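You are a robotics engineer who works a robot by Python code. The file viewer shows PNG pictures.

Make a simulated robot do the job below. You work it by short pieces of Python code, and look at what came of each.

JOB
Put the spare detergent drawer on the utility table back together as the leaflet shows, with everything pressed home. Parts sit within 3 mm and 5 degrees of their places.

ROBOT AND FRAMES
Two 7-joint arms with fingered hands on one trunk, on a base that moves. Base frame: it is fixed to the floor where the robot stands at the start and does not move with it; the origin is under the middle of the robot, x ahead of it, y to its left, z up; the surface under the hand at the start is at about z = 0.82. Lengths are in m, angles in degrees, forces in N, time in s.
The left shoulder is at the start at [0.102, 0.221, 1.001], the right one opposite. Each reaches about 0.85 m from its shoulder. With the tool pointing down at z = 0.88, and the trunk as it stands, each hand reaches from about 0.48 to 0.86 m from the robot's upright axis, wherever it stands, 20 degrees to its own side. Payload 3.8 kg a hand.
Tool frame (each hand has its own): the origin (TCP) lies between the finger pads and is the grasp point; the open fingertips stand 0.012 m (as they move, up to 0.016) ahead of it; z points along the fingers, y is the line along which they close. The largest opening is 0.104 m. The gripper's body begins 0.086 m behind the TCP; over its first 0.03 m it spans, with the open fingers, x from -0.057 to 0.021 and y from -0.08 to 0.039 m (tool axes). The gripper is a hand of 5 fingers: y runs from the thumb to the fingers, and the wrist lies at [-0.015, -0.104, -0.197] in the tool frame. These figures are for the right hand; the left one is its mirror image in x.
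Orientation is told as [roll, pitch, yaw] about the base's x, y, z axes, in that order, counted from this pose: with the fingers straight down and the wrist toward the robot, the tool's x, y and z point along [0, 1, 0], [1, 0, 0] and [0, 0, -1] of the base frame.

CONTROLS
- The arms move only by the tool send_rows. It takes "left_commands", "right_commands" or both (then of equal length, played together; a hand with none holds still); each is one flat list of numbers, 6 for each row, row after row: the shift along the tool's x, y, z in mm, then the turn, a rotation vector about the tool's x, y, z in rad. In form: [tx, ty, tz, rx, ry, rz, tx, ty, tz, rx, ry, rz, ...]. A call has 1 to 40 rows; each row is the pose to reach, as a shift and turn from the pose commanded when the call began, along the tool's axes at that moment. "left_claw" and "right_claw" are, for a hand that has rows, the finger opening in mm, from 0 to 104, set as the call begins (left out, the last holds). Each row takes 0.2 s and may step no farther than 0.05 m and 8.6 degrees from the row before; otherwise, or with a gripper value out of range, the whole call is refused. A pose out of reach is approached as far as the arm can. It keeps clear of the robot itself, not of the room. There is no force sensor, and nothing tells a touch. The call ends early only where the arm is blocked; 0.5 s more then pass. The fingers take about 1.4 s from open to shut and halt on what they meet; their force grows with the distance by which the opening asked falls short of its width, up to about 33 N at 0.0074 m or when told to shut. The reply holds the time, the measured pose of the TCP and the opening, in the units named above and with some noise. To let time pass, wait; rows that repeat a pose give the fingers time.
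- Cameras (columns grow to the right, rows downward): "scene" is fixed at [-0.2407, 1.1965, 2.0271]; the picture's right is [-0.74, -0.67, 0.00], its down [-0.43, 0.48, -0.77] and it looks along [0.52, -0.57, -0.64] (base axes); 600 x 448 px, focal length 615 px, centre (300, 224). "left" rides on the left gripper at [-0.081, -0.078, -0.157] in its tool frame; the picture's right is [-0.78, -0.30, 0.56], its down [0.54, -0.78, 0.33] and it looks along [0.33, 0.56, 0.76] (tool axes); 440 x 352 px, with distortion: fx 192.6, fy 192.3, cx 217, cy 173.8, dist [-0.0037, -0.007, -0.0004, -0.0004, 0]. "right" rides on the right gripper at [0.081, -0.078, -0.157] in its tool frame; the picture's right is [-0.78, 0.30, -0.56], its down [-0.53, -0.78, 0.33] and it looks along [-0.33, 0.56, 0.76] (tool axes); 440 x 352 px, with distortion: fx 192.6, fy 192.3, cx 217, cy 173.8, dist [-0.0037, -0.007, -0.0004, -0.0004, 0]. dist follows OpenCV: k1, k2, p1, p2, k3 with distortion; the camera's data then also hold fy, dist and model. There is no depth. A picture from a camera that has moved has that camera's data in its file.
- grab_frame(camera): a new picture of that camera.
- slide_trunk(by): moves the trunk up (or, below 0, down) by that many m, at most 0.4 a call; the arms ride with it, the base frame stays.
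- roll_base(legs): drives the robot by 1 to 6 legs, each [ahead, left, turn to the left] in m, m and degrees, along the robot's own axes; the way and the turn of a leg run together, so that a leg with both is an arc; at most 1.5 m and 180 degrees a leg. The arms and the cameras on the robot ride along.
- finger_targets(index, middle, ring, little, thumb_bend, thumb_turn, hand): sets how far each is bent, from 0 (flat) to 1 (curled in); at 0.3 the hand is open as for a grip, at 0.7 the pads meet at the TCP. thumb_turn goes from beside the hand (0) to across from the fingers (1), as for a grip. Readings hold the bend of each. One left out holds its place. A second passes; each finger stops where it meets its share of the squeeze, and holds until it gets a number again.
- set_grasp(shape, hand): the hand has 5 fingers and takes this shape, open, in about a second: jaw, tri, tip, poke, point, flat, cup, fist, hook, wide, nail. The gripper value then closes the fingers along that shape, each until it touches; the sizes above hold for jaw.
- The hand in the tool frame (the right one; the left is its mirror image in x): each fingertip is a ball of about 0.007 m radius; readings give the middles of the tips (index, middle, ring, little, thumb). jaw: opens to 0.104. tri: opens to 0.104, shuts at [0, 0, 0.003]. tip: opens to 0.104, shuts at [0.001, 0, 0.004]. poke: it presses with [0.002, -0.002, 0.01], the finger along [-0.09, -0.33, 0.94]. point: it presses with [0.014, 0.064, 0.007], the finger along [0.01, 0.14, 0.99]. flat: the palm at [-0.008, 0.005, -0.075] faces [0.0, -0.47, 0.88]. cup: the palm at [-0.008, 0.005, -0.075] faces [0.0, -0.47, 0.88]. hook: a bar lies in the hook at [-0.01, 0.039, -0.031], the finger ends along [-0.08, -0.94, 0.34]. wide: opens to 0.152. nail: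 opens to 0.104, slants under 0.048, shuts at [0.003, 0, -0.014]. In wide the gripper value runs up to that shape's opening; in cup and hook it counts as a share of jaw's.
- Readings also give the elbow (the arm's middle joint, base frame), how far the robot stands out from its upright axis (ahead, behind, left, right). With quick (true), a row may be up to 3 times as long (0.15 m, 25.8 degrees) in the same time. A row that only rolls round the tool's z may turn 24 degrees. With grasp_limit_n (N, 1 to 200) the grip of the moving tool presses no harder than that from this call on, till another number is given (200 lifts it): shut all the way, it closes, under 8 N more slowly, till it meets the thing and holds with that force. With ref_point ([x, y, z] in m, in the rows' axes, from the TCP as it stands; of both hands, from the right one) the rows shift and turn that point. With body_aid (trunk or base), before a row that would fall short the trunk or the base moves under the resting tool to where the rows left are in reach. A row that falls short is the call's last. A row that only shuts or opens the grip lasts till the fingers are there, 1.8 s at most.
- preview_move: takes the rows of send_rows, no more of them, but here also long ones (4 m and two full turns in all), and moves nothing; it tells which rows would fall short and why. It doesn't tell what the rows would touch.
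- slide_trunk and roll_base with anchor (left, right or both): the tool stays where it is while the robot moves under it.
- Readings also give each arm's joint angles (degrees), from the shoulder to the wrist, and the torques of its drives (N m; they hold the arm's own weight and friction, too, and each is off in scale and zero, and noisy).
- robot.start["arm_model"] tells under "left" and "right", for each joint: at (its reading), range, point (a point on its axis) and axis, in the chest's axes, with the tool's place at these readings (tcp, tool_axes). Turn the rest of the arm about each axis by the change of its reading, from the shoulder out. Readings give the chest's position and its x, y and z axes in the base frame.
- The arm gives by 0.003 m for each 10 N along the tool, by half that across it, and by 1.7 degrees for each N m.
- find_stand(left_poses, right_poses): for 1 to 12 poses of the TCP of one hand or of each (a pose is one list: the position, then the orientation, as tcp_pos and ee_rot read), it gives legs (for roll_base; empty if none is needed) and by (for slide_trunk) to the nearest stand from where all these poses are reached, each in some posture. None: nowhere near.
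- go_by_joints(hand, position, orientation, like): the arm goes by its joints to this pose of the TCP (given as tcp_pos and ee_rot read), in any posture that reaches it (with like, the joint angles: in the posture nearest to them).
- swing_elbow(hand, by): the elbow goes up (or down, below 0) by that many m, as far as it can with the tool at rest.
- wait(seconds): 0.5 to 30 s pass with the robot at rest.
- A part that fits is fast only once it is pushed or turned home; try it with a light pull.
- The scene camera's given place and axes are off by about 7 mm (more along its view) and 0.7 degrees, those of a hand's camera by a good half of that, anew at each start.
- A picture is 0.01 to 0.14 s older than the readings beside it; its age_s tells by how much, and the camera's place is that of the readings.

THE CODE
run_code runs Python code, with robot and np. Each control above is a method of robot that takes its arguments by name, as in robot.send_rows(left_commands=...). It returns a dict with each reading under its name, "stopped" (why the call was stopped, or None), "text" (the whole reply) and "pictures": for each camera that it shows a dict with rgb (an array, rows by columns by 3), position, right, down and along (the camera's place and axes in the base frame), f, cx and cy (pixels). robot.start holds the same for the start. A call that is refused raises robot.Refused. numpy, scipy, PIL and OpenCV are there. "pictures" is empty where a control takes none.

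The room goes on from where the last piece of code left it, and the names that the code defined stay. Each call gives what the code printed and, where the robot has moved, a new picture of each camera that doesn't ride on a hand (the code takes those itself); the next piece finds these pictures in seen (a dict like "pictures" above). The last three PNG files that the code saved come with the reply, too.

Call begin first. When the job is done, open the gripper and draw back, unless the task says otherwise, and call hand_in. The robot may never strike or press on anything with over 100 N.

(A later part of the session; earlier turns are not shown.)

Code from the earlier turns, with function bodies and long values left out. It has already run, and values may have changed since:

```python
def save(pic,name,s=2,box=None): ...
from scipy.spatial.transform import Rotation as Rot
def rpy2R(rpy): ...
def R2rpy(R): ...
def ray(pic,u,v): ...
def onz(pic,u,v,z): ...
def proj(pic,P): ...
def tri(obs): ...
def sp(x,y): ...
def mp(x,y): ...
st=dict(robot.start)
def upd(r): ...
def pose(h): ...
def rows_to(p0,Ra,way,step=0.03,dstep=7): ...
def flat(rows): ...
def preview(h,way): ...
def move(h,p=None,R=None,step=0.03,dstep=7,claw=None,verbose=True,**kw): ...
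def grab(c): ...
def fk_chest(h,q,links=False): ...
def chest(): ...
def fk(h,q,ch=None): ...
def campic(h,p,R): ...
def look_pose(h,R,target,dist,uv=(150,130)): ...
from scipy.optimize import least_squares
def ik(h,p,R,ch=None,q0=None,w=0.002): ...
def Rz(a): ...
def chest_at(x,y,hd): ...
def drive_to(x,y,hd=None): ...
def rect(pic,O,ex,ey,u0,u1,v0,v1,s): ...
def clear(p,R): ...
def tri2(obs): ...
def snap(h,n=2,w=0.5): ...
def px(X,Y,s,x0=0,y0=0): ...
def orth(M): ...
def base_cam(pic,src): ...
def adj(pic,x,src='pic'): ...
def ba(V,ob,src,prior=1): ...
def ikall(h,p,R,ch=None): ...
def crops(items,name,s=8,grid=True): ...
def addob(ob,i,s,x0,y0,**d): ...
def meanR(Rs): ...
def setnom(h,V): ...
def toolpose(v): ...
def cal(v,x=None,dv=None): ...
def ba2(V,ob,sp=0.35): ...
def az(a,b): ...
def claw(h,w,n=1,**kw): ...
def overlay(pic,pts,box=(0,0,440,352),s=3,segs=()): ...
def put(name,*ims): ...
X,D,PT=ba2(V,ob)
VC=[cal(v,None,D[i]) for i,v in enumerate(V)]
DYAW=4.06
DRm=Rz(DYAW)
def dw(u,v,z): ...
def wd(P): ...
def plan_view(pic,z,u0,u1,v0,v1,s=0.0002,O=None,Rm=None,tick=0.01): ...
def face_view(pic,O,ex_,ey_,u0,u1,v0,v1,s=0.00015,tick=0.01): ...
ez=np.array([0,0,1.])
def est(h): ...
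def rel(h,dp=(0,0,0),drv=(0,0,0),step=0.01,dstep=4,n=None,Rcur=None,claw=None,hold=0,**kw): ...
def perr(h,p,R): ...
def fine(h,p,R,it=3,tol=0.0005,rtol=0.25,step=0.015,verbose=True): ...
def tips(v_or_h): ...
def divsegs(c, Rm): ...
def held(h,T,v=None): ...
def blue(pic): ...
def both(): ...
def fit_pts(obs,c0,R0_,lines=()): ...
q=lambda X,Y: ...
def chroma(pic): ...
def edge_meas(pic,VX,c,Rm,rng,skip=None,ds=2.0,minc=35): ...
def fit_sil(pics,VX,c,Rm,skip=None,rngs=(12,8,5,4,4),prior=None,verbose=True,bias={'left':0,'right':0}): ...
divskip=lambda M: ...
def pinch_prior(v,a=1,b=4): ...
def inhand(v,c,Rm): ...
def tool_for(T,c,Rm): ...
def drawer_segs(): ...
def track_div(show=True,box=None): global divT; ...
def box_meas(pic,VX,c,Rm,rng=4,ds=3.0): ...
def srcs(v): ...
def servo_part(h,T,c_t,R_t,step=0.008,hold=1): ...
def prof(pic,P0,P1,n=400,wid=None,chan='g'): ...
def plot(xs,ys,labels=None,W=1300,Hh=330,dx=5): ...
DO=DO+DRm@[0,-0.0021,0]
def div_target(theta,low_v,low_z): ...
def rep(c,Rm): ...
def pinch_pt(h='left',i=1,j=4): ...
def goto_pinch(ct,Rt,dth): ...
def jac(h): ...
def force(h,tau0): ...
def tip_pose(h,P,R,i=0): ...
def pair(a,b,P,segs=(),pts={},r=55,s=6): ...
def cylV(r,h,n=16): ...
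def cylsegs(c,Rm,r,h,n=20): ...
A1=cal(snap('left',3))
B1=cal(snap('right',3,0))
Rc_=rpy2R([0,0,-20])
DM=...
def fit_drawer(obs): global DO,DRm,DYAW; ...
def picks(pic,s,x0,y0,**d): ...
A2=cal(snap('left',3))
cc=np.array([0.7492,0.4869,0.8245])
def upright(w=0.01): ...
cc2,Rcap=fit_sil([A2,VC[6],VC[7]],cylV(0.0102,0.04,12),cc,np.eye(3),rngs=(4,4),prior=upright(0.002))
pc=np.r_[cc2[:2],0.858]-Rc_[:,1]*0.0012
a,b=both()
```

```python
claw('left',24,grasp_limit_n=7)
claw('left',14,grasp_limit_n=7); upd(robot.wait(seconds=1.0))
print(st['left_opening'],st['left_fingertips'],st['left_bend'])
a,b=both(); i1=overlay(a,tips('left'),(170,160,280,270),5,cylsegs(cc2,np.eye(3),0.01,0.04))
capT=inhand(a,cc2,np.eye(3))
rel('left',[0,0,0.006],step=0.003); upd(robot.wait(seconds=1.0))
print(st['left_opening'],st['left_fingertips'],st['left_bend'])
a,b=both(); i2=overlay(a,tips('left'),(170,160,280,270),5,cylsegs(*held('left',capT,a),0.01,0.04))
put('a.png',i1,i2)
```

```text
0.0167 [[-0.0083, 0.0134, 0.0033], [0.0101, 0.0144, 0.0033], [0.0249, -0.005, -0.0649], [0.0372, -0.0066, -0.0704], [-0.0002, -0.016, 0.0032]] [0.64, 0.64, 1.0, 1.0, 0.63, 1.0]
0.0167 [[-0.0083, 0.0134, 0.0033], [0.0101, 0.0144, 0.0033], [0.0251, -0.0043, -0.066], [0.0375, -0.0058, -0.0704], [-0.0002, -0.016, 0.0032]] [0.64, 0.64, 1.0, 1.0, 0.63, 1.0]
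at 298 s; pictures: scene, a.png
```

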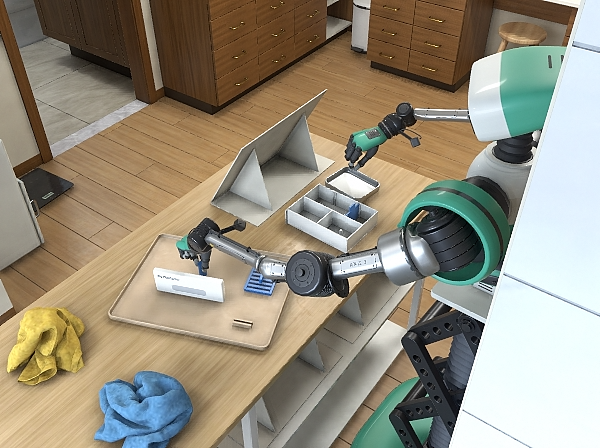

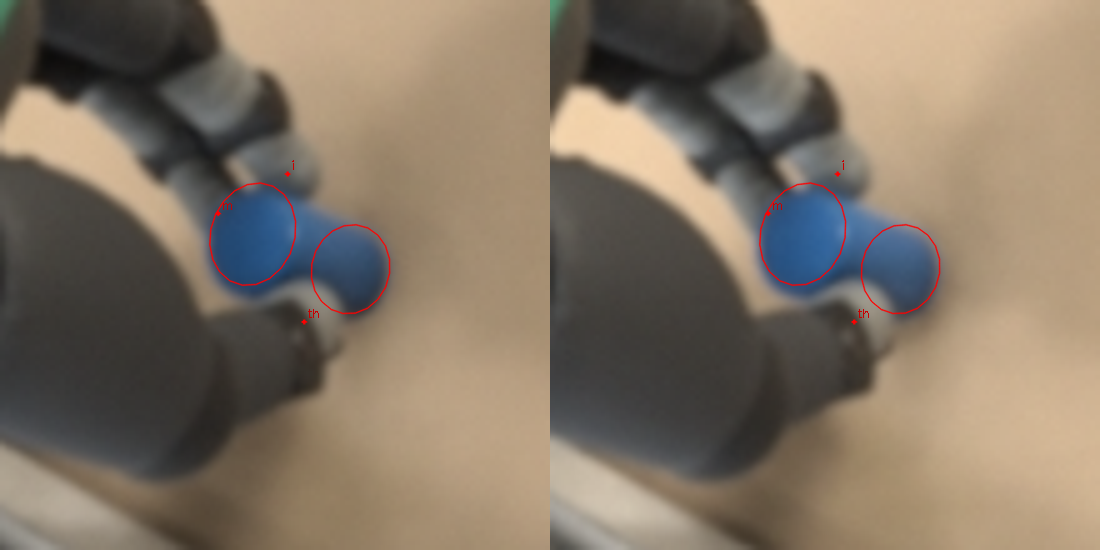

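```python
post=dw(*DM['post'])
Ro=rpy2R([0,-12,72]); po=look_pose('right',Ro,post+[0,0,0.015],0.25,(125,140)); print(po,campic('right',po,Ro)['position'],ik('right',po,Ro))
t=preview('right',[(po,Ro)]);print(t)
if 'every row' in t: move('right',po,Ro)
rel('left',[0,0,0.08],step=0.012)
Rcap=Rz(20)
pT,RT=tool_for(capT,post+[0,0,0.04],Rcap); print(pT,R2rpy(RT))
t=preview('left',[(pT+[0,0,0.02],RT)]);print(t)
if 'every row' in t:
    move('left',pT+[0,0,0.02],RT,step=0.025)
    move('left',pT-[0,0,0.012],RT,step=0.012)
    upd(robot.wait(seconds=0.5)); a,b=both(); print(st['left_fingertips'])
    put('a.png',*pair(a,b,post+[0,0,0.03],cylsegs(*held('left',capT,a),0.01,0.04)+cylsegs(post-[0,0,.03],np.eye(3),0.004,0.03),r=50,s=7))
```

```text
[0.6509 0.0313 0.9187] [ 0.5402 -0.0473  1.056 ] (array([ 42.,  41., -43.,  75.,  96., -60., -62.]), 0.0, 55.0)
every row is in reach
right fingertips at the last pose, as now bent (base frame): [[0.653, 0.041, 0.918], [0.655, 0.016, 0.965], [0.668, 0.007, 0.972], [0.679, 0.001, 0.979], [0.648, 0.023, 0.915]]
right at [0.6512 0.0319 0.9199] [ -0.2 -11.6  71.8] err mm [0.3129 0.6371 1.2473] deg 0.51 open 0.0035
[0.5623 0.1197 0.9282] [ 0.1268  0.2783 -0.0156]
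every row is in reach
left fingertips at the last pose, as now bent (base frame): [[0.578, 0.11, 0.943], [0.579, 0.128, 0.943], [0.561, 0.144, 1.013], [0.559, 0.156, 1.018], [0.549, 0.119, 0.944]]
left at [0.5641 0.1183 0.9468] [ 0.1 -0.1 -0.3] err mm [ 1.7762 -1.4449 -1.434 ] deg 0.47 open 0.016
left at [0.5622 0.1195 0.9173] [0.2 0.8 0.2] err mm [-0.1238 -0.2449  1.066 ] deg 0.57 open 0.0167
[[-0.0084, 0.0154, 0.0036], [0.0101, 0.0144, 0.0033], [0.0252, -0.0047, -0.066], [0.0371, -0.0064, -0.0708], [-0.0005, -0.0145, 0.0034]]
at 307 s; pictures: scene, a.png
```

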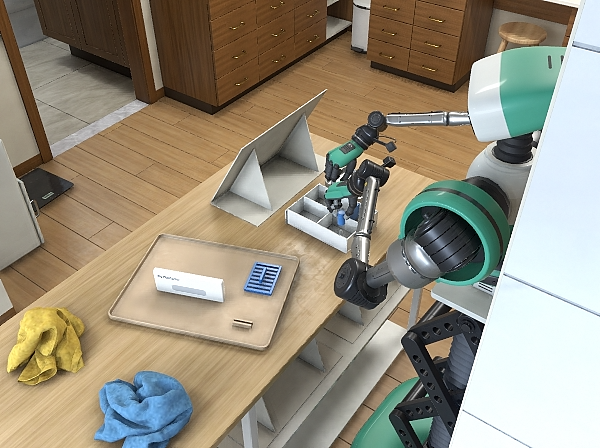

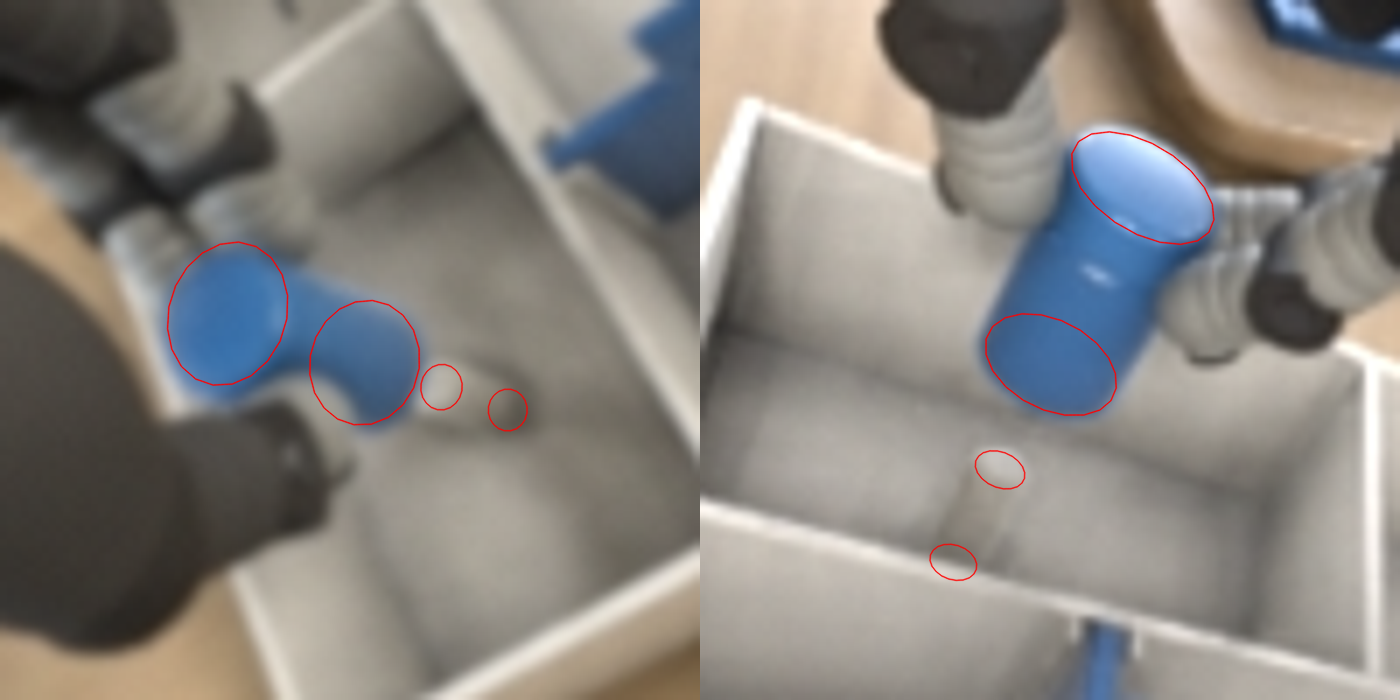

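```python
def stretch(v,P,r=20):
    u=proj(v,P)[0].astype(int); g=v['rgb'].astype(np.float32); pt=g[u[1]-6:u[1]+12,u[0]-8:u[0]+12].mean(2)
    lo,hi=np.percentile(pt,3)-8,np.percentile(pt,99)+8
    q=dict(v); q['rgb']=np.clip((g-lo)/(hi-lo)*255,0,255).astype(np.uint8); return q
capskip=lambda M: 0.018<M[2]<0.037
CAPV=cylV(0.0102,0.04,12)
def track_cap(show=True,n=1):
    global capT
    upd(robot.wait(seconds=0.5)); a=cal(snap('left',n,0)); b=cal(snap('right',n,0)); c,Rm=held('left',capT,a)
    c,Rm=fit_sil([a,b],CAPV,c,Rm,capskip,rngs=(5,4,4),verbose=False); capT=inhand(a,c,Rm)
    print('cap bottom - post top (drawer axes) mm',DRm.T@(c-post)*1000,'tilt deg',np.degrees(DRm.T@Rm[:,2])[:2],st['left_fingertips'][0],st['left_fingertips'][1],st['left_fingertips'][4])
    if show: put('a.png',*pair(a,b,post+[0,0,0.015],cylsegs(c,Rm,0.01,0.04),{'p':post},r=42,s=8))
    return a,b,c,Rm
a,b,c,Rm=track_cap(n=4)
put('b.png',*pair(stretch(a,post),stretch(b,post),post-[0,0,0.01],cylsegs(post-[0,0,.03],np.eye(3),0.005,0.03),r=20,s=16))
```

```text
cap bottom - post top (drawer axes) mm [ 0.0114  0.5804 27.6839] tilt deg [0.2052 2.3913] [-0.0084, 0.0154, 0.0036] [0.0101, 0.0144, 0.0033] [-0.0005, -0.0145, 0.0034]
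at 307 s; pictures: scene, a.png, b.png
```

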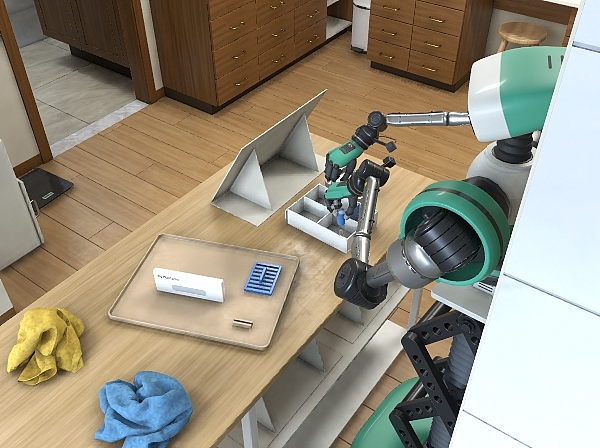

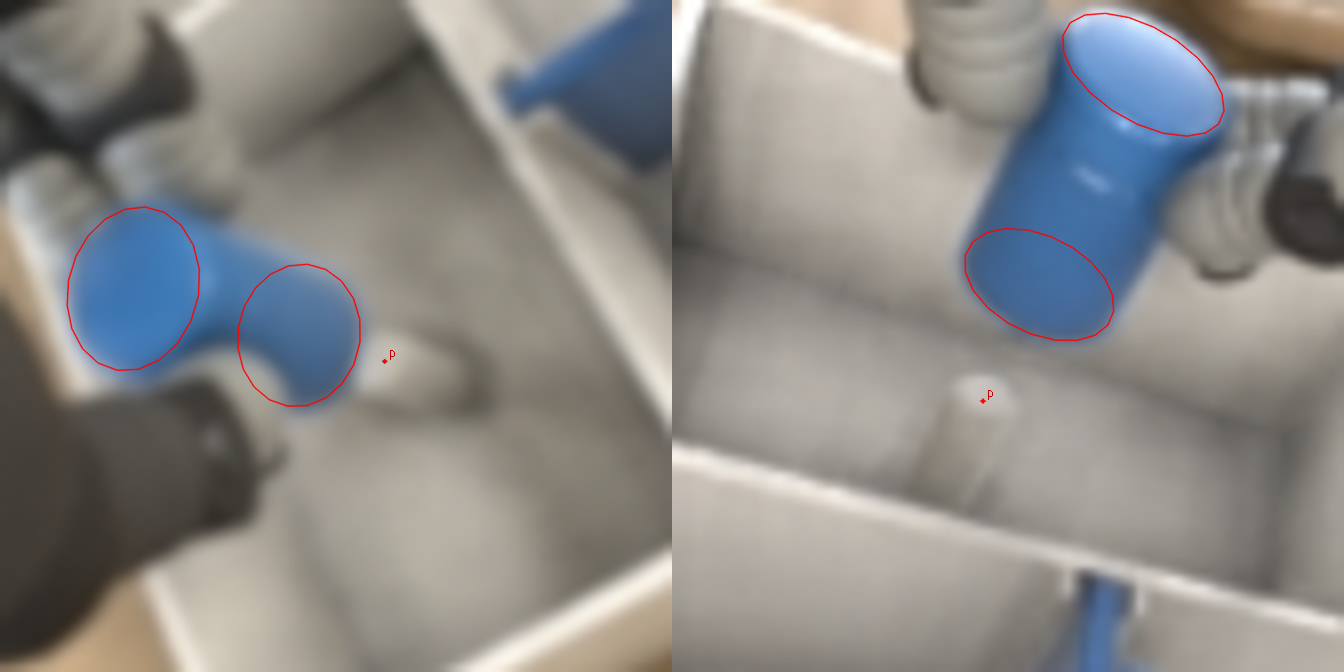

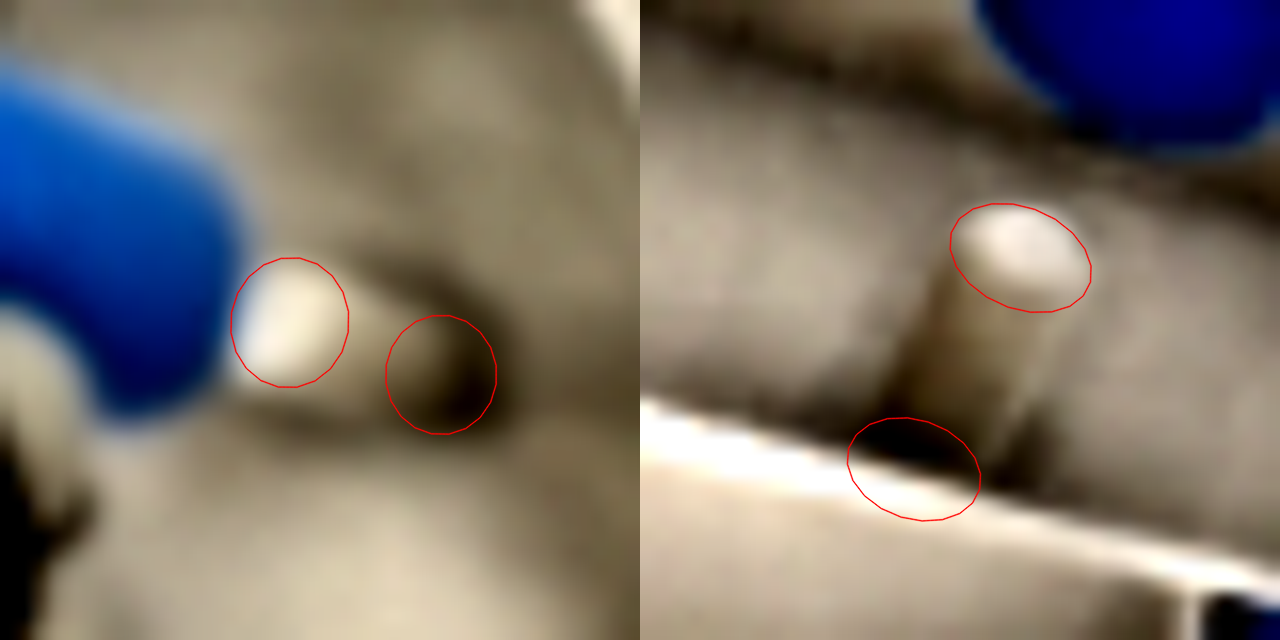

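```python
def level(Rm):
    z=Rm[:,2]; ax=np.cross(z,ez); return Rot.from_rotvec(ax).as_matrix()@Rm
servo_part('left',capT,post+[0,0,0.012],level(Rm),step=0.005)
a,b,c,Rm=track_cap(False)
d=post+[0,0,0.004]-c; d[:2]*=0.7
rel('left',d,step=0.003,hold=1)
a,b,c,Rm=track_cap()
```

```text
cap bottom - post top (drawer axes) mm [-0.4893  0.7929 10.237 ] tilt deg [1.8373 0.7433] [-0.0084, 0.0154, 0.0036] [0.0101, 0.0144, 0.0033] [0.0, -0.0152, 0.0019]
cap bottom - post top (drawer axes) mm [0.3059 0.7535 4.1687] tilt deg [1.6187 0.5119] [-0.0089, 0.0138, 0.0042] [0.0103, 0.0153, 0.0033] [0.0002, -0.0152, 0.0026]
at 310 s; pictures: scene, a.png
```

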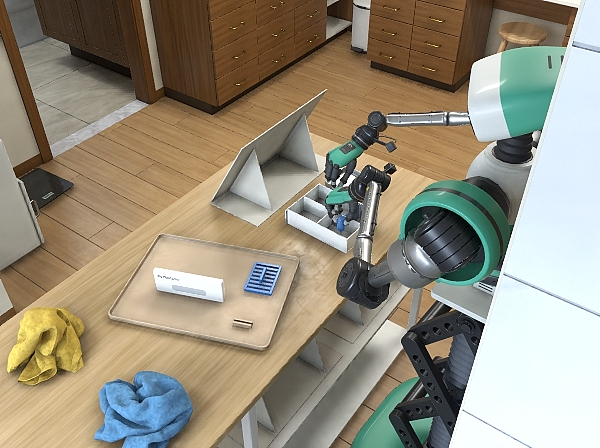

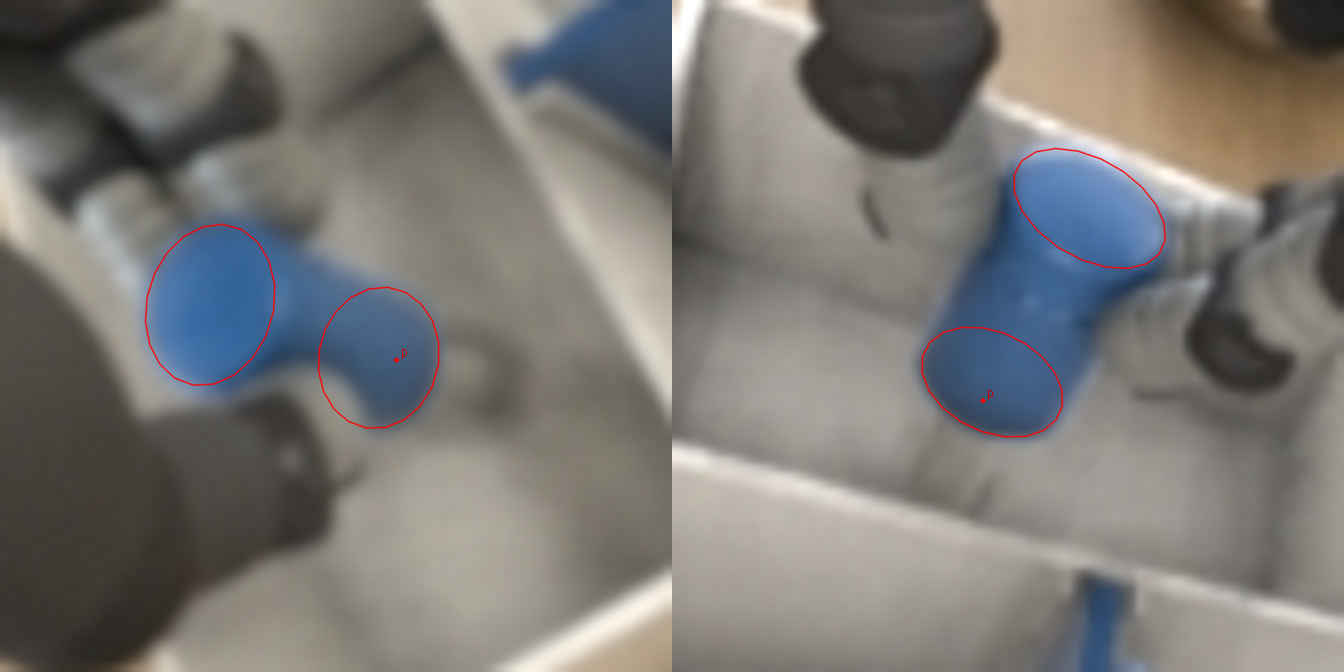

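```python
T0=capT
rel('left',DRm@[-0.0001,-0.0004,-0.010],step=0.002,hold=1)
a,b,c,Rm=track_cap(); print('slip in hand mm',(capT[0]-T0[0])*1000)
```

```text
cap bottom - post top (drawer axes) mm [ 0.9115  1.1654 -5.8134] tilt deg [2.355 0.335] [-0.0083, 0.0149, 0.0037] [0.0103, 0.0153, 0.0033] [-0.001, -0.0147, 0.0021]
slip in hand mm [-0.4049 -0.4231 -0.5029]
at 312 s; pictures: scene, a.png
```

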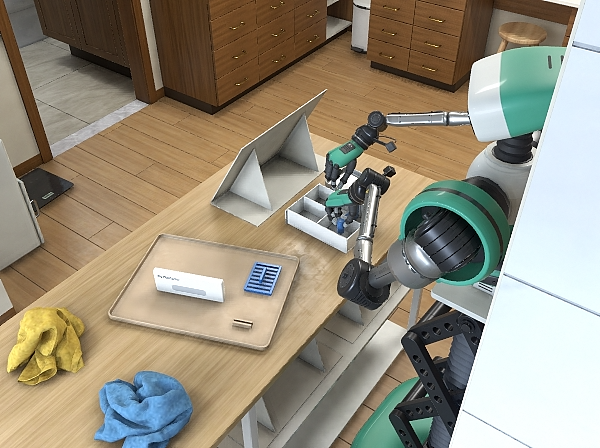

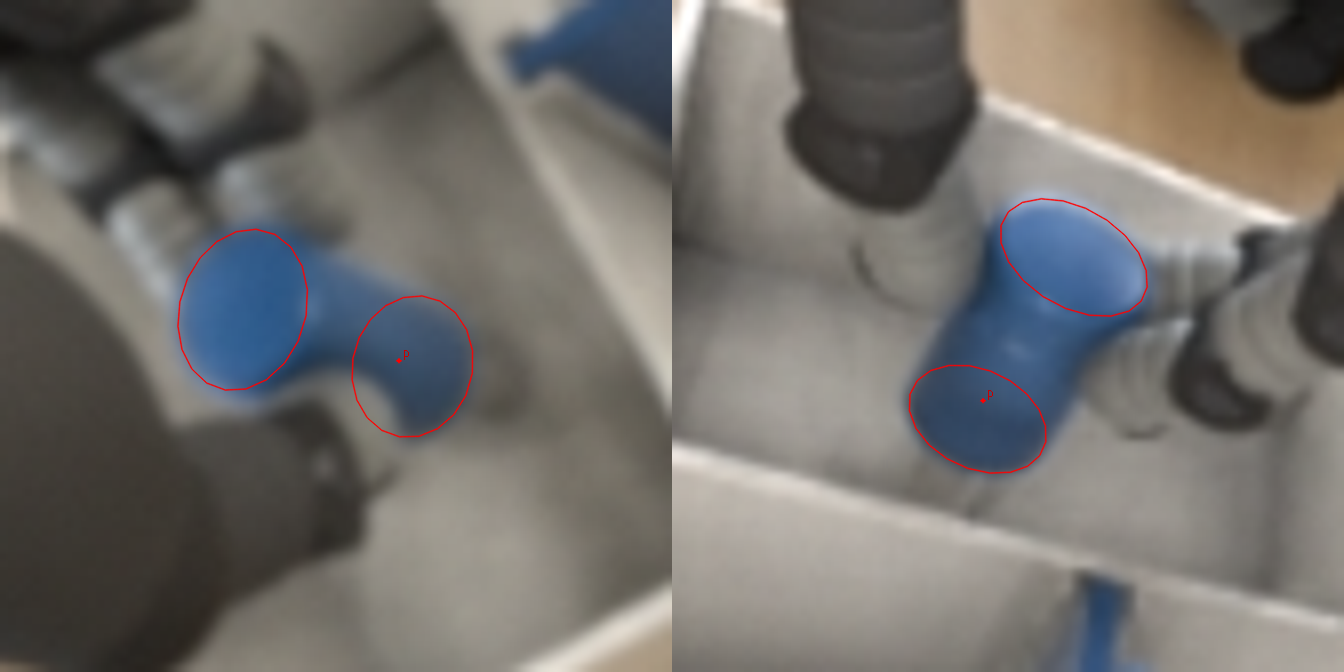

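```python
tau0=np.array(st['left_joint torques'])
rel('left',DRm@[-0.0015,-0.0007,-0.012],step=0.002,hold=1)
a,b,c,Rm=track_cap(False); print('slip in hand mm',(capT[0]-T0[0])*1000,force('left',tau0),est('left')[0])
rel('left',DRm@[0,0,-0.008],step=0.002,hold=1)
a,b,c,Rm=track_cap(); print('slip in hand mm',(capT[0]-T0[0])*1000,force('left',tau0),est('left')[0])
```

```text
cap bottom - post top (drawer axes) mm [ -0.6051   0.8942 -17.7556] tilt deg [ 1.5518 -1.2495] [-0.0089, 0.014, 0.0038] [0.0103, 0.0153, 0.0033] [-0.0001, -0.0152, 0.0035]
slip in hand mm [ 1.1677 -0.1563 -0.3932] [-0.6 -0.4  0.1] [0.5621 0.1169 0.8726]
cap bottom - post top (drawer axes) mm [ -1.5811  -0.2373 -25.5064] tilt deg [1.2522 0.3807] [-0.0089, 0.014, 0.0038] [0.0077, 0.0151, 0.0041] [0.0006, -0.0149, 0.0019]
slip in hand mm [-0.4263 -0.039  -0.9862] [-0.7 -0.6 -0.1] [0.561  0.1173 0.8643]
at 317 s; pictures: scene, a.png
```

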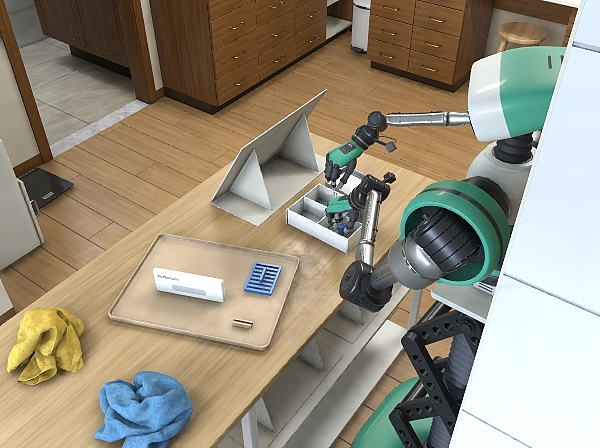

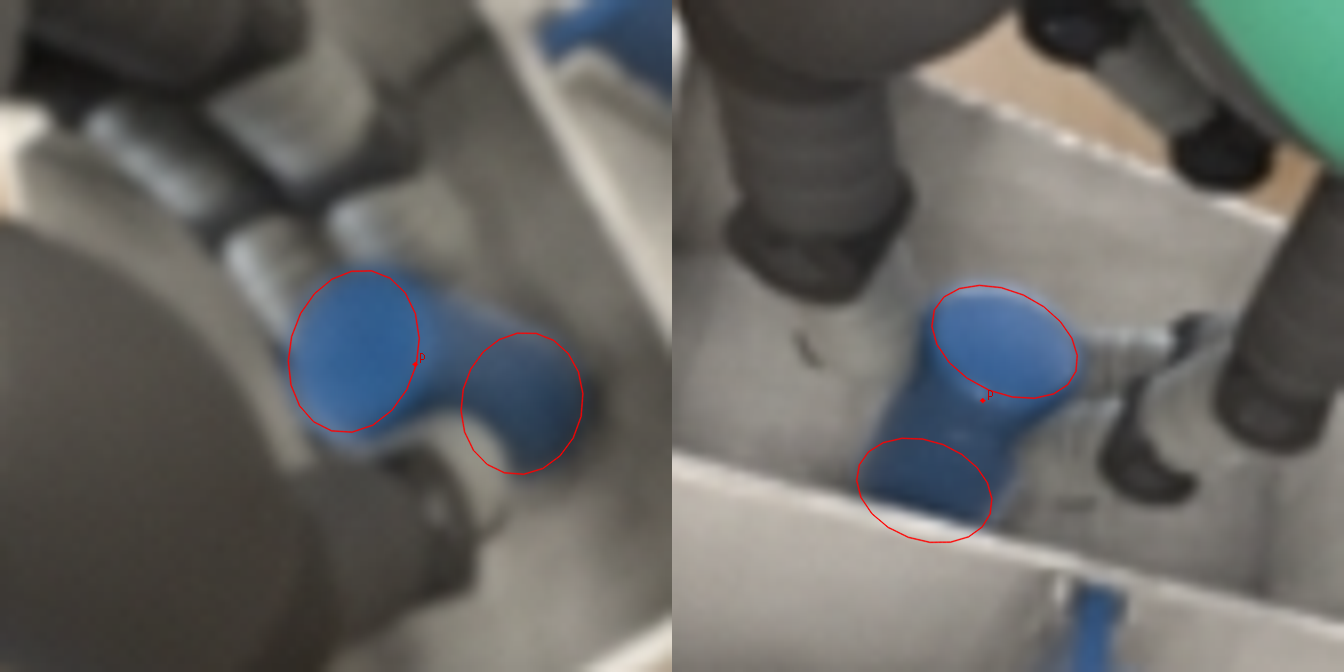

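```python
rel('left',DRm@[0.0003,0,-0.005],step=0.0015,hold=1)
a,b,c,Rm=track_cap(False); print('slip in hand mm',(capT[0]-T0[0])*1000,force('left',tau0),est('left')[0])
claw('left',27); upd(robot.wait(seconds=0.5)); print(st['left_fingertips'])
rel('left',[0,0,0.05],step=0.008)
upd(robot.wait(seconds=0.5)); a,b=both()
def cap_top(a,b,c0):
    V_=cylV(0.0102,0.04,12)
    c,Rm=fit_sil([a,b],V_,c0,np.eye(3),lambda M:0.0<M[2]<0.037 and M[2]>0.018,rngs=(4,3,3),prior=upright(0.003)); return c
cS=cap_top(a,b,c)
put('a.png',*pair(a,b,post,cylsegs(cS,np.eye(3),0.01,0.04),r=42,s=8))
```

```text
cap bottom - post top (drawer axes) mm [ -0.9593   0.4019 -30.3316] tilt deg [ 1.4656 -0.0948] [-0.0089, 0.014, 0.0038] [0.0077, 0.0151, 0.0041] [0.0006, -0.0149, 0.0019]
slip in hand mm [-0.0296 -0.2747 -0.8257] [-0.5 -0.2  0.2] [0.5619 0.1176 0.8597]
[[-0.0098, 0.02, 0.0037], [0.0082, 0.0212, 0.0037], [0.0251, -0.0074, -0.0558], [0.0371, -0.0088, -0.0617], [-0.0003, -0.0206, 0.0026]]
fit [0.5623 0.117  0.8257] [-0.  -0.  -7.4] n [25, 17] med 0.2 inl 0.98
at 323 s; pictures: scene, a.png
```

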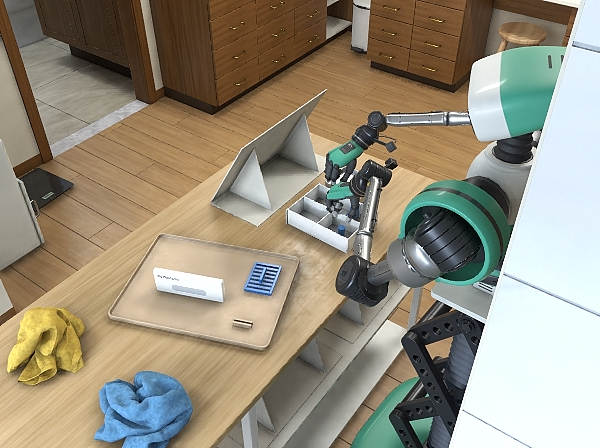

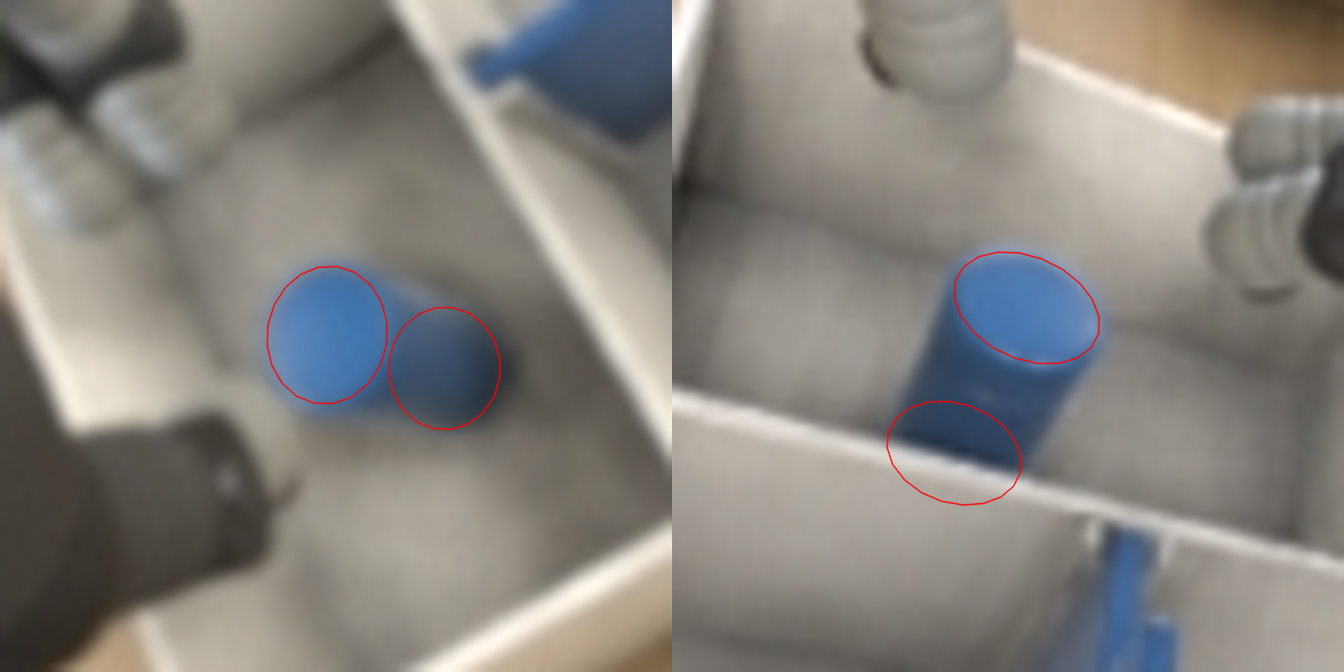

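```python
def press(h,P,R,Fmax=14,maxd=0.02,i=0,pre=0.012,verbose=True):
    move(h,tip_pose(h,P+[0,0,0.03],R,i),R,step=0.015,verbose=False)
    fine(h,tip_pose(h,P+[0,0,pre],R,i),R,it=2,tol=0.001,verbose=False)
    rel(h,[0,0,-0.002],n=2,hold=1); tau0=np.array(st[h+'_joint torques']); d=0.002; log=[]
    while d<maxd+pre-0.007:
        s_=0.002; rel(h,[0,0,-s_],n=1,hold=1); d+=s_
        F=force(h,tau0); tp=tips(h)[['i','m','r','l','th'][i]]
        if verbose: print(round(d*1000),((tp-P)*1000).round(1),st[h+'_fingertips'][i],F)
        if abs(F[2])>Fmax: break
    return d
rel('left',[0,0,0.02]); upd(robot.set_grasp(shape='poke',hand='left')); upd(robot.wait(seconds=1.0)); print(st['left_fingertips'])
Rp=rpy2R([0,-22,-5]); b0=b
d=press('left',cS+[0,0,0.04],Rp,Fmax=13)
a,b1=both()
rel('left',[0,0,d],step=0.002); rel('left',[0,0,0.04]); upd(robot.wait(seconds=0.5)); a,b=both()
cS2=cap_top(a,b,cS)
put('a.png',*pair(b1,b,post,cylsegs(cS,np.eye(3),0.01,0.04),r=55,s=6))
```

```text
[[-0.0031, -0.0005, 0.0022], [0.0091, -0.0036, -0.0472], [0.0251, -0.007, -0.0548], [0.0371, -0.0086, -0.0625], [-0.006, -0.0031, -0.0412]]
4 [ 2.  -0.1  8.9] [-0.0037, -0.0003, 0.0032] [ 2.  -1.9 -1.9]
6 [2.4 0.2 7. ] [-0.0037, -0.0003, 0.0032] [ 1.4 -1.8 -1.3]
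8 [ 2.1 -0.2  5. ] [-0.0037, -0.0003, 0.0032] [ 0.4 -1.2 -1.3]
10 [4.1 1.8 6. ] [-0.0014, 0.0017, 0.0029] [ 0.  -0.4 -3.5]
12 [3.4 0.9 4.5] [-0.0027, 0.0018, 0.0042] [ 2.3 -1.6 -6.2]
14 [3.4 1.4 5.1] [-0.0023, 0.0013, 0.0024] [  3.1  -3.  -10.3]
16 [5.2 1.8 4.7] [-0.0015, 0.0019, 0.0034] [  4.1  -4.2 -14.3]
fit [0.5625 0.1178 0.8255] [-0.   0.  -6.1] n [23, 18] med 0.09 inl 1.0
at 338 s; pictures: scene, a.png
```

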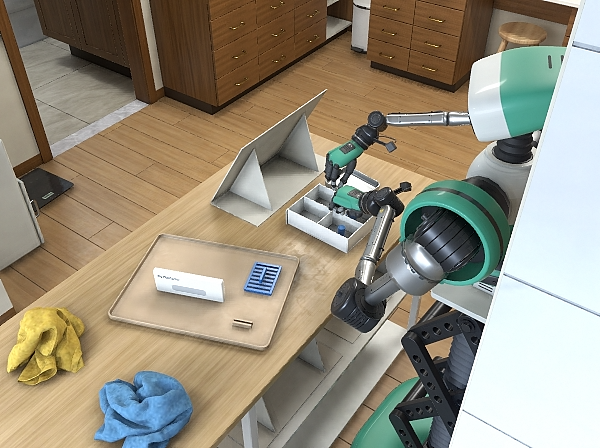

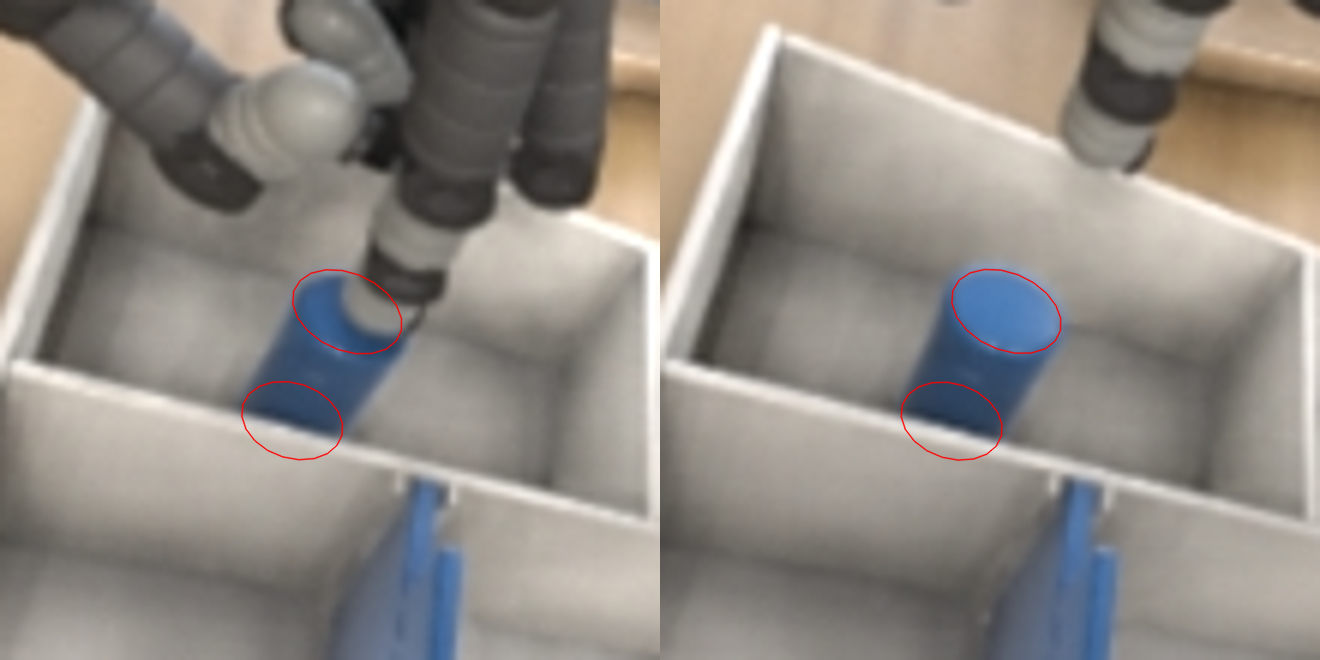

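```python
move('left',[0.52,0.45,1.05],rpy2R([0,-5,-30])); move('left',[0.5,0.62,1.08],rpy2R([0,0,-50])); print(st['left_elbow'])
gC=np.mean([PT[k] for k in('g1','g2','g3','g4')],0); print(gC,(PT['h1']+PT['h2'])/2)
GY=117.7; GR=Rz(GY)
put('a.png',face_view(VC[7],np.r_[gC[:2],0.82]+GR[:,1]*0.0035,GR[:,0],ez,-0.04,0.04,0.0,0.045,0.00012),face_view(B1,np.r_[gC[:2],0.82]+GR[:,1]*0.0035,GR[:,0],ez,-0.04,0.04,0.0,0.045,0.00012))
put('b.png',overlay(B1,{},(105,10,170,80),14))
put('c.png',plan_view(VC[9],0.8355,-0.065,0.065,-0.05,0.05,0.0002,gC,GR),plan_view(VC[7],0.8355,-0.065,0.065,-0.05,0.05,0.0002,gC,GR))
```

```text
left at [0.5197 0.4511 1.0525] [  0.1  -5.3 -29.9] err mm [-0.3  1.1  2.5] deg 0.33 open 0.0
left at [0.5025 0.6207 1.0797] [  0.1   0.2 -49.9] err mm [ 2.5  0.7 -0.3] deg 0.24 open 0.0
[0.1199, 0.6921, 1.286]
[0.6128 0.392  0.8356] [0.6127 0.3929 0.8492]
at 342 s; pictures: scene, a.png, b.png, c.png
```

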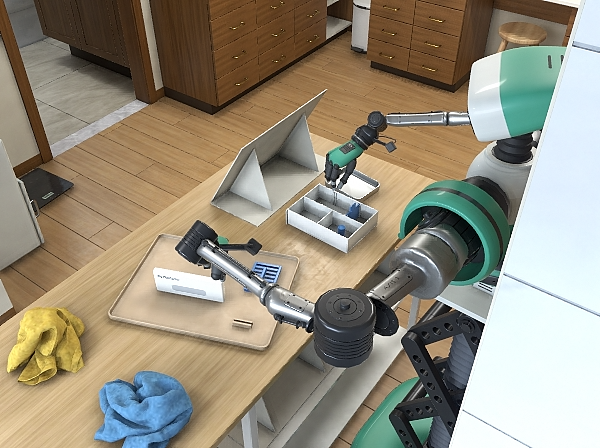

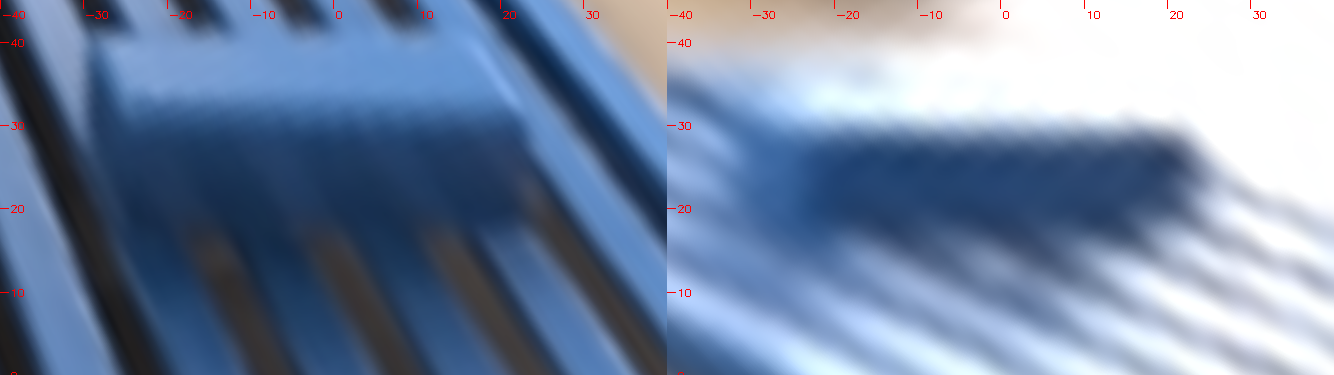

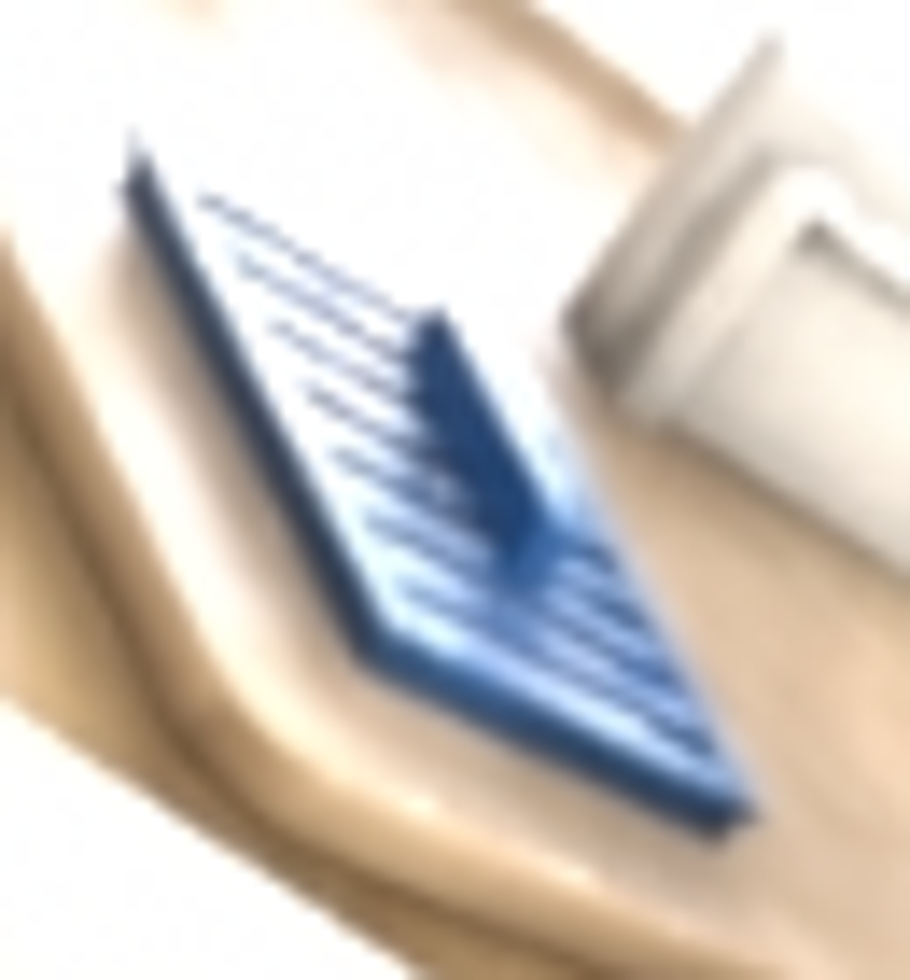

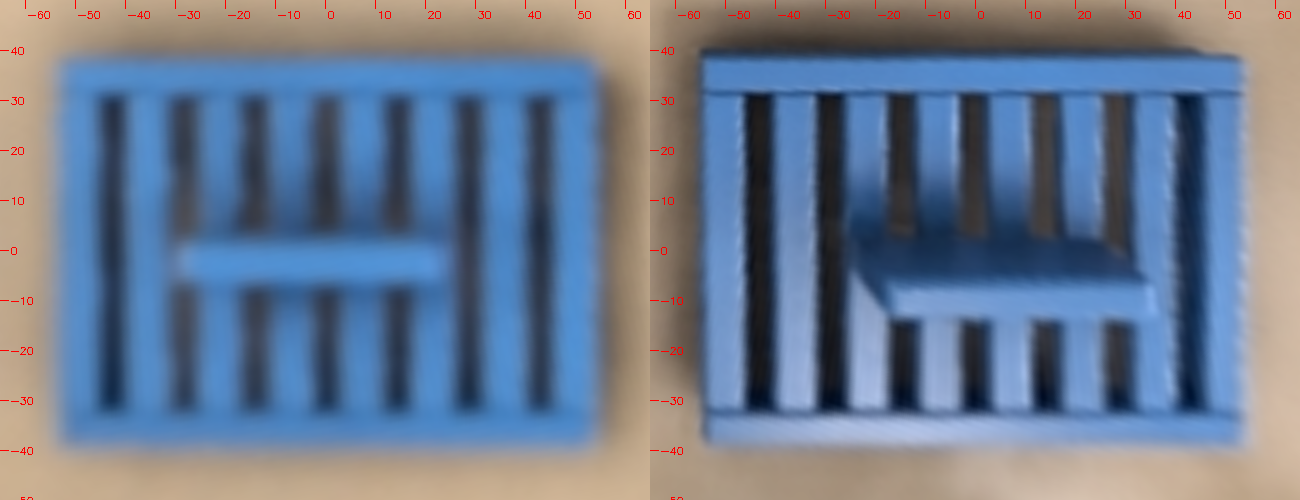

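```python
move('right',[0.64,0.03,0.98],rpy2R([0,-5,65]))
upd(robot.set_grasp(shape='tri',hand='right')); claw('right',30)
Rg=rpy2R([0,0,27.7]); pg=np.r_[gC[:2],0.8485]
t=preview('right',[(pg+[0,0,0.13],Rg),(pg,Rg)]);print(t)
if 'every row' in t:
    move('right',pg+[0,0,0.13],Rg); move('right',pg+[0,0,0.04],Rg,step=0.015)
    def gridsegs(c,Rm):
        S=[]
        for (hx,hy,z) in((.05375,.0385,0),(.0245,.0035,.014)):
            P=[c+Rm@[sx*hx,sy*hy,z] for sx,sy in((1,1),(-1,1),(-1,-1),(1,-1),(1,1))]; S+=list(zip(P[:-1],P[1:]))
        return S
    b=cal(snap('right',3)); put('a.png',overlay(b,tips('right'),(110,130,290,310),6,gridsegs(gC,GR))); print(st['right_joint angles'])
```

```text
right at [0.6382 0.0296 0.9806] [ 0.  -5.4 65.3] err mm [-1.8 -0.4  0.6] deg 0.5 open 0.0035
every row is in reach
right fingertips at the last pose, as now bent (base frame): [[0.627, 0.41, 0.843], [0.635, 0.394, 0.844], [0.618, 0.367, 0.902], [0.622, 0.357, 0.909], [0.593, 0.382, 0.844]]
right at [0.6141 0.393  0.9766] [-0.1  0.  27.8] err mm [ 1.2695  1.0496 -1.9   ] deg 0.14 open 0.0305
right at [0.6096 0.3925 0.8876] [ 0.3  0.1 27.4] err mm [-3.2305  0.5496 -0.9   ] deg 0.44 open 0.0305
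[66.6, -7.8, -89.7, 56.5, 37.4, -54.1, 53.7]
at 351 s; pictures: scene, a.png
```

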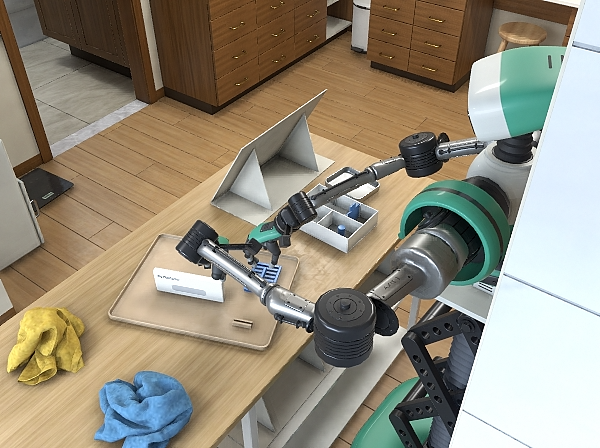

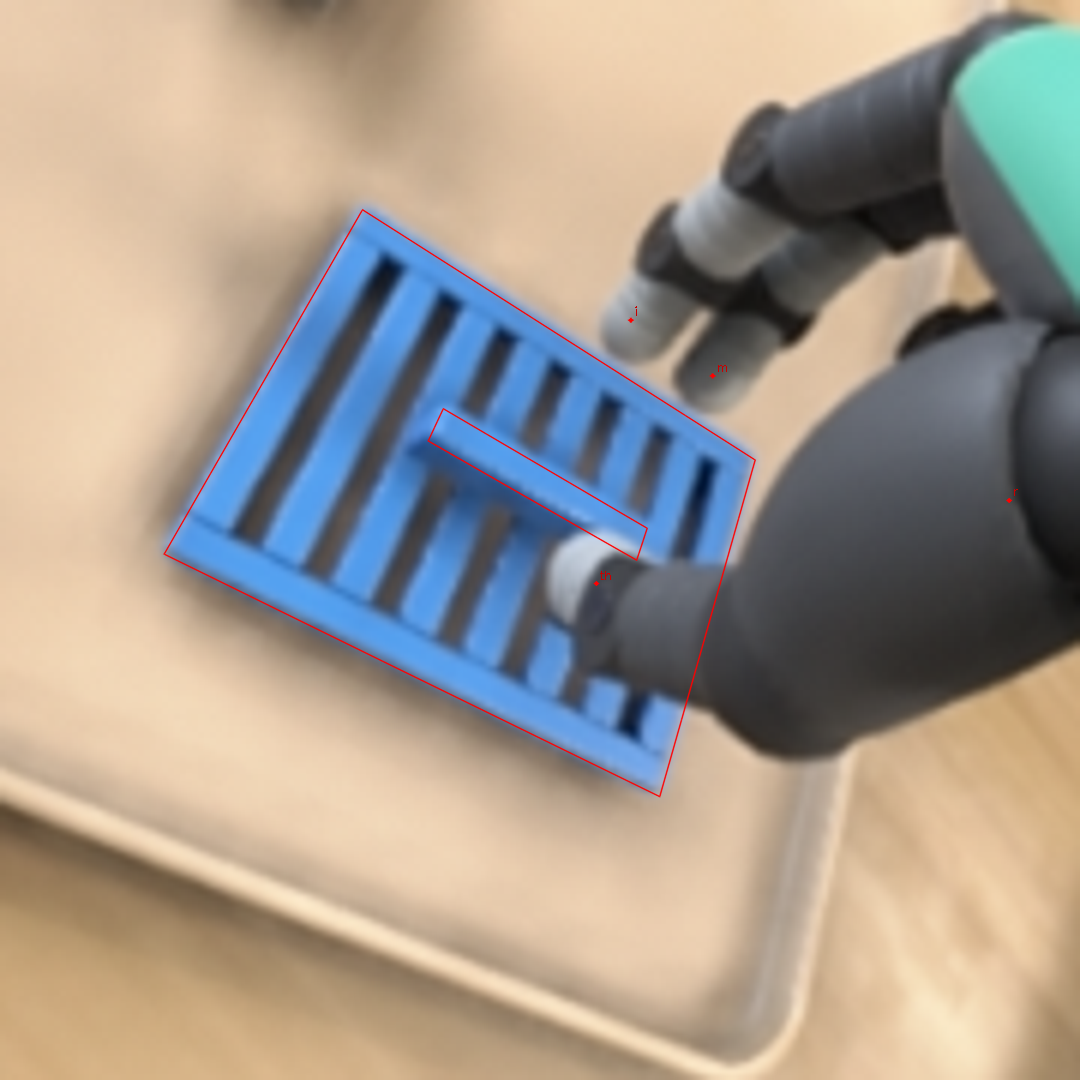

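```python
claw('right',20)
fine('right',pg+[0,0,0.012],Rg,it=1)
fine('right',pg,Rg,it=2,tol=0.001,step=0.004)
print({k:v for k,v in tips('right').items() if k in('i','m','th')})
claw('right',2.5,grasp_limit_n=10); upd(robot.wait(seconds=1.0))
print(st['right_opening'],st['right_fingertips'])
b=cal(snap('right',2)); gridT=inhand(b,gC,GR); i1=overlay(b,{},(130,130,290,310),4,gridsegs(gC,GR))
rel('right',[0,0,0.006],step=0.003); upd(robot.wait(seconds=1.5))
print(st['right_opening'],st['right_fingertips'])
b=cal(snap('right',2)); put('a.png',i1,overlay(b,{},(130,130,290,310),4,gridsegs(*held('right',gridT,b))))
```

```text
right fine: target [0.6128 0.392  0.8605] left mm [ 0.9319  0.3451 -1.0059] deg [ 0.0201 -0.1707  0.0535] open 0.0192
right fine: target [0.6128 0.392  0.8485] left mm [-0.8224  0.3234 -0.0203] deg [ 0.0294 -0.2052  0.1345] open 0.0192
{'i': array([0.6254, 0.4072, 0.8445]), 'm': array([0.6326, 0.3915, 0.8442]), 'th': array([0.5978, 0.3833, 0.8456])}
0.006 [[0.0077, 0.0096, 0.003], [-0.0088, 0.0076, 0.0037], [-0.0254, -0.0054, -0.0645], [-0.0368, -0.0064, -0.0696], [-0.0003, -0.0099, 0.0022]]
0.006 [[0.0077, 0.0096, 0.003], [-0.0088, 0.0076, 0.0037], [-0.0245, -0.0045, -0.0649], [-0.0368, -0.0064, -0.0696], [-0.0003, -0.0099, 0.0022]]
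at 360 s; pictures: scene, a.png
```

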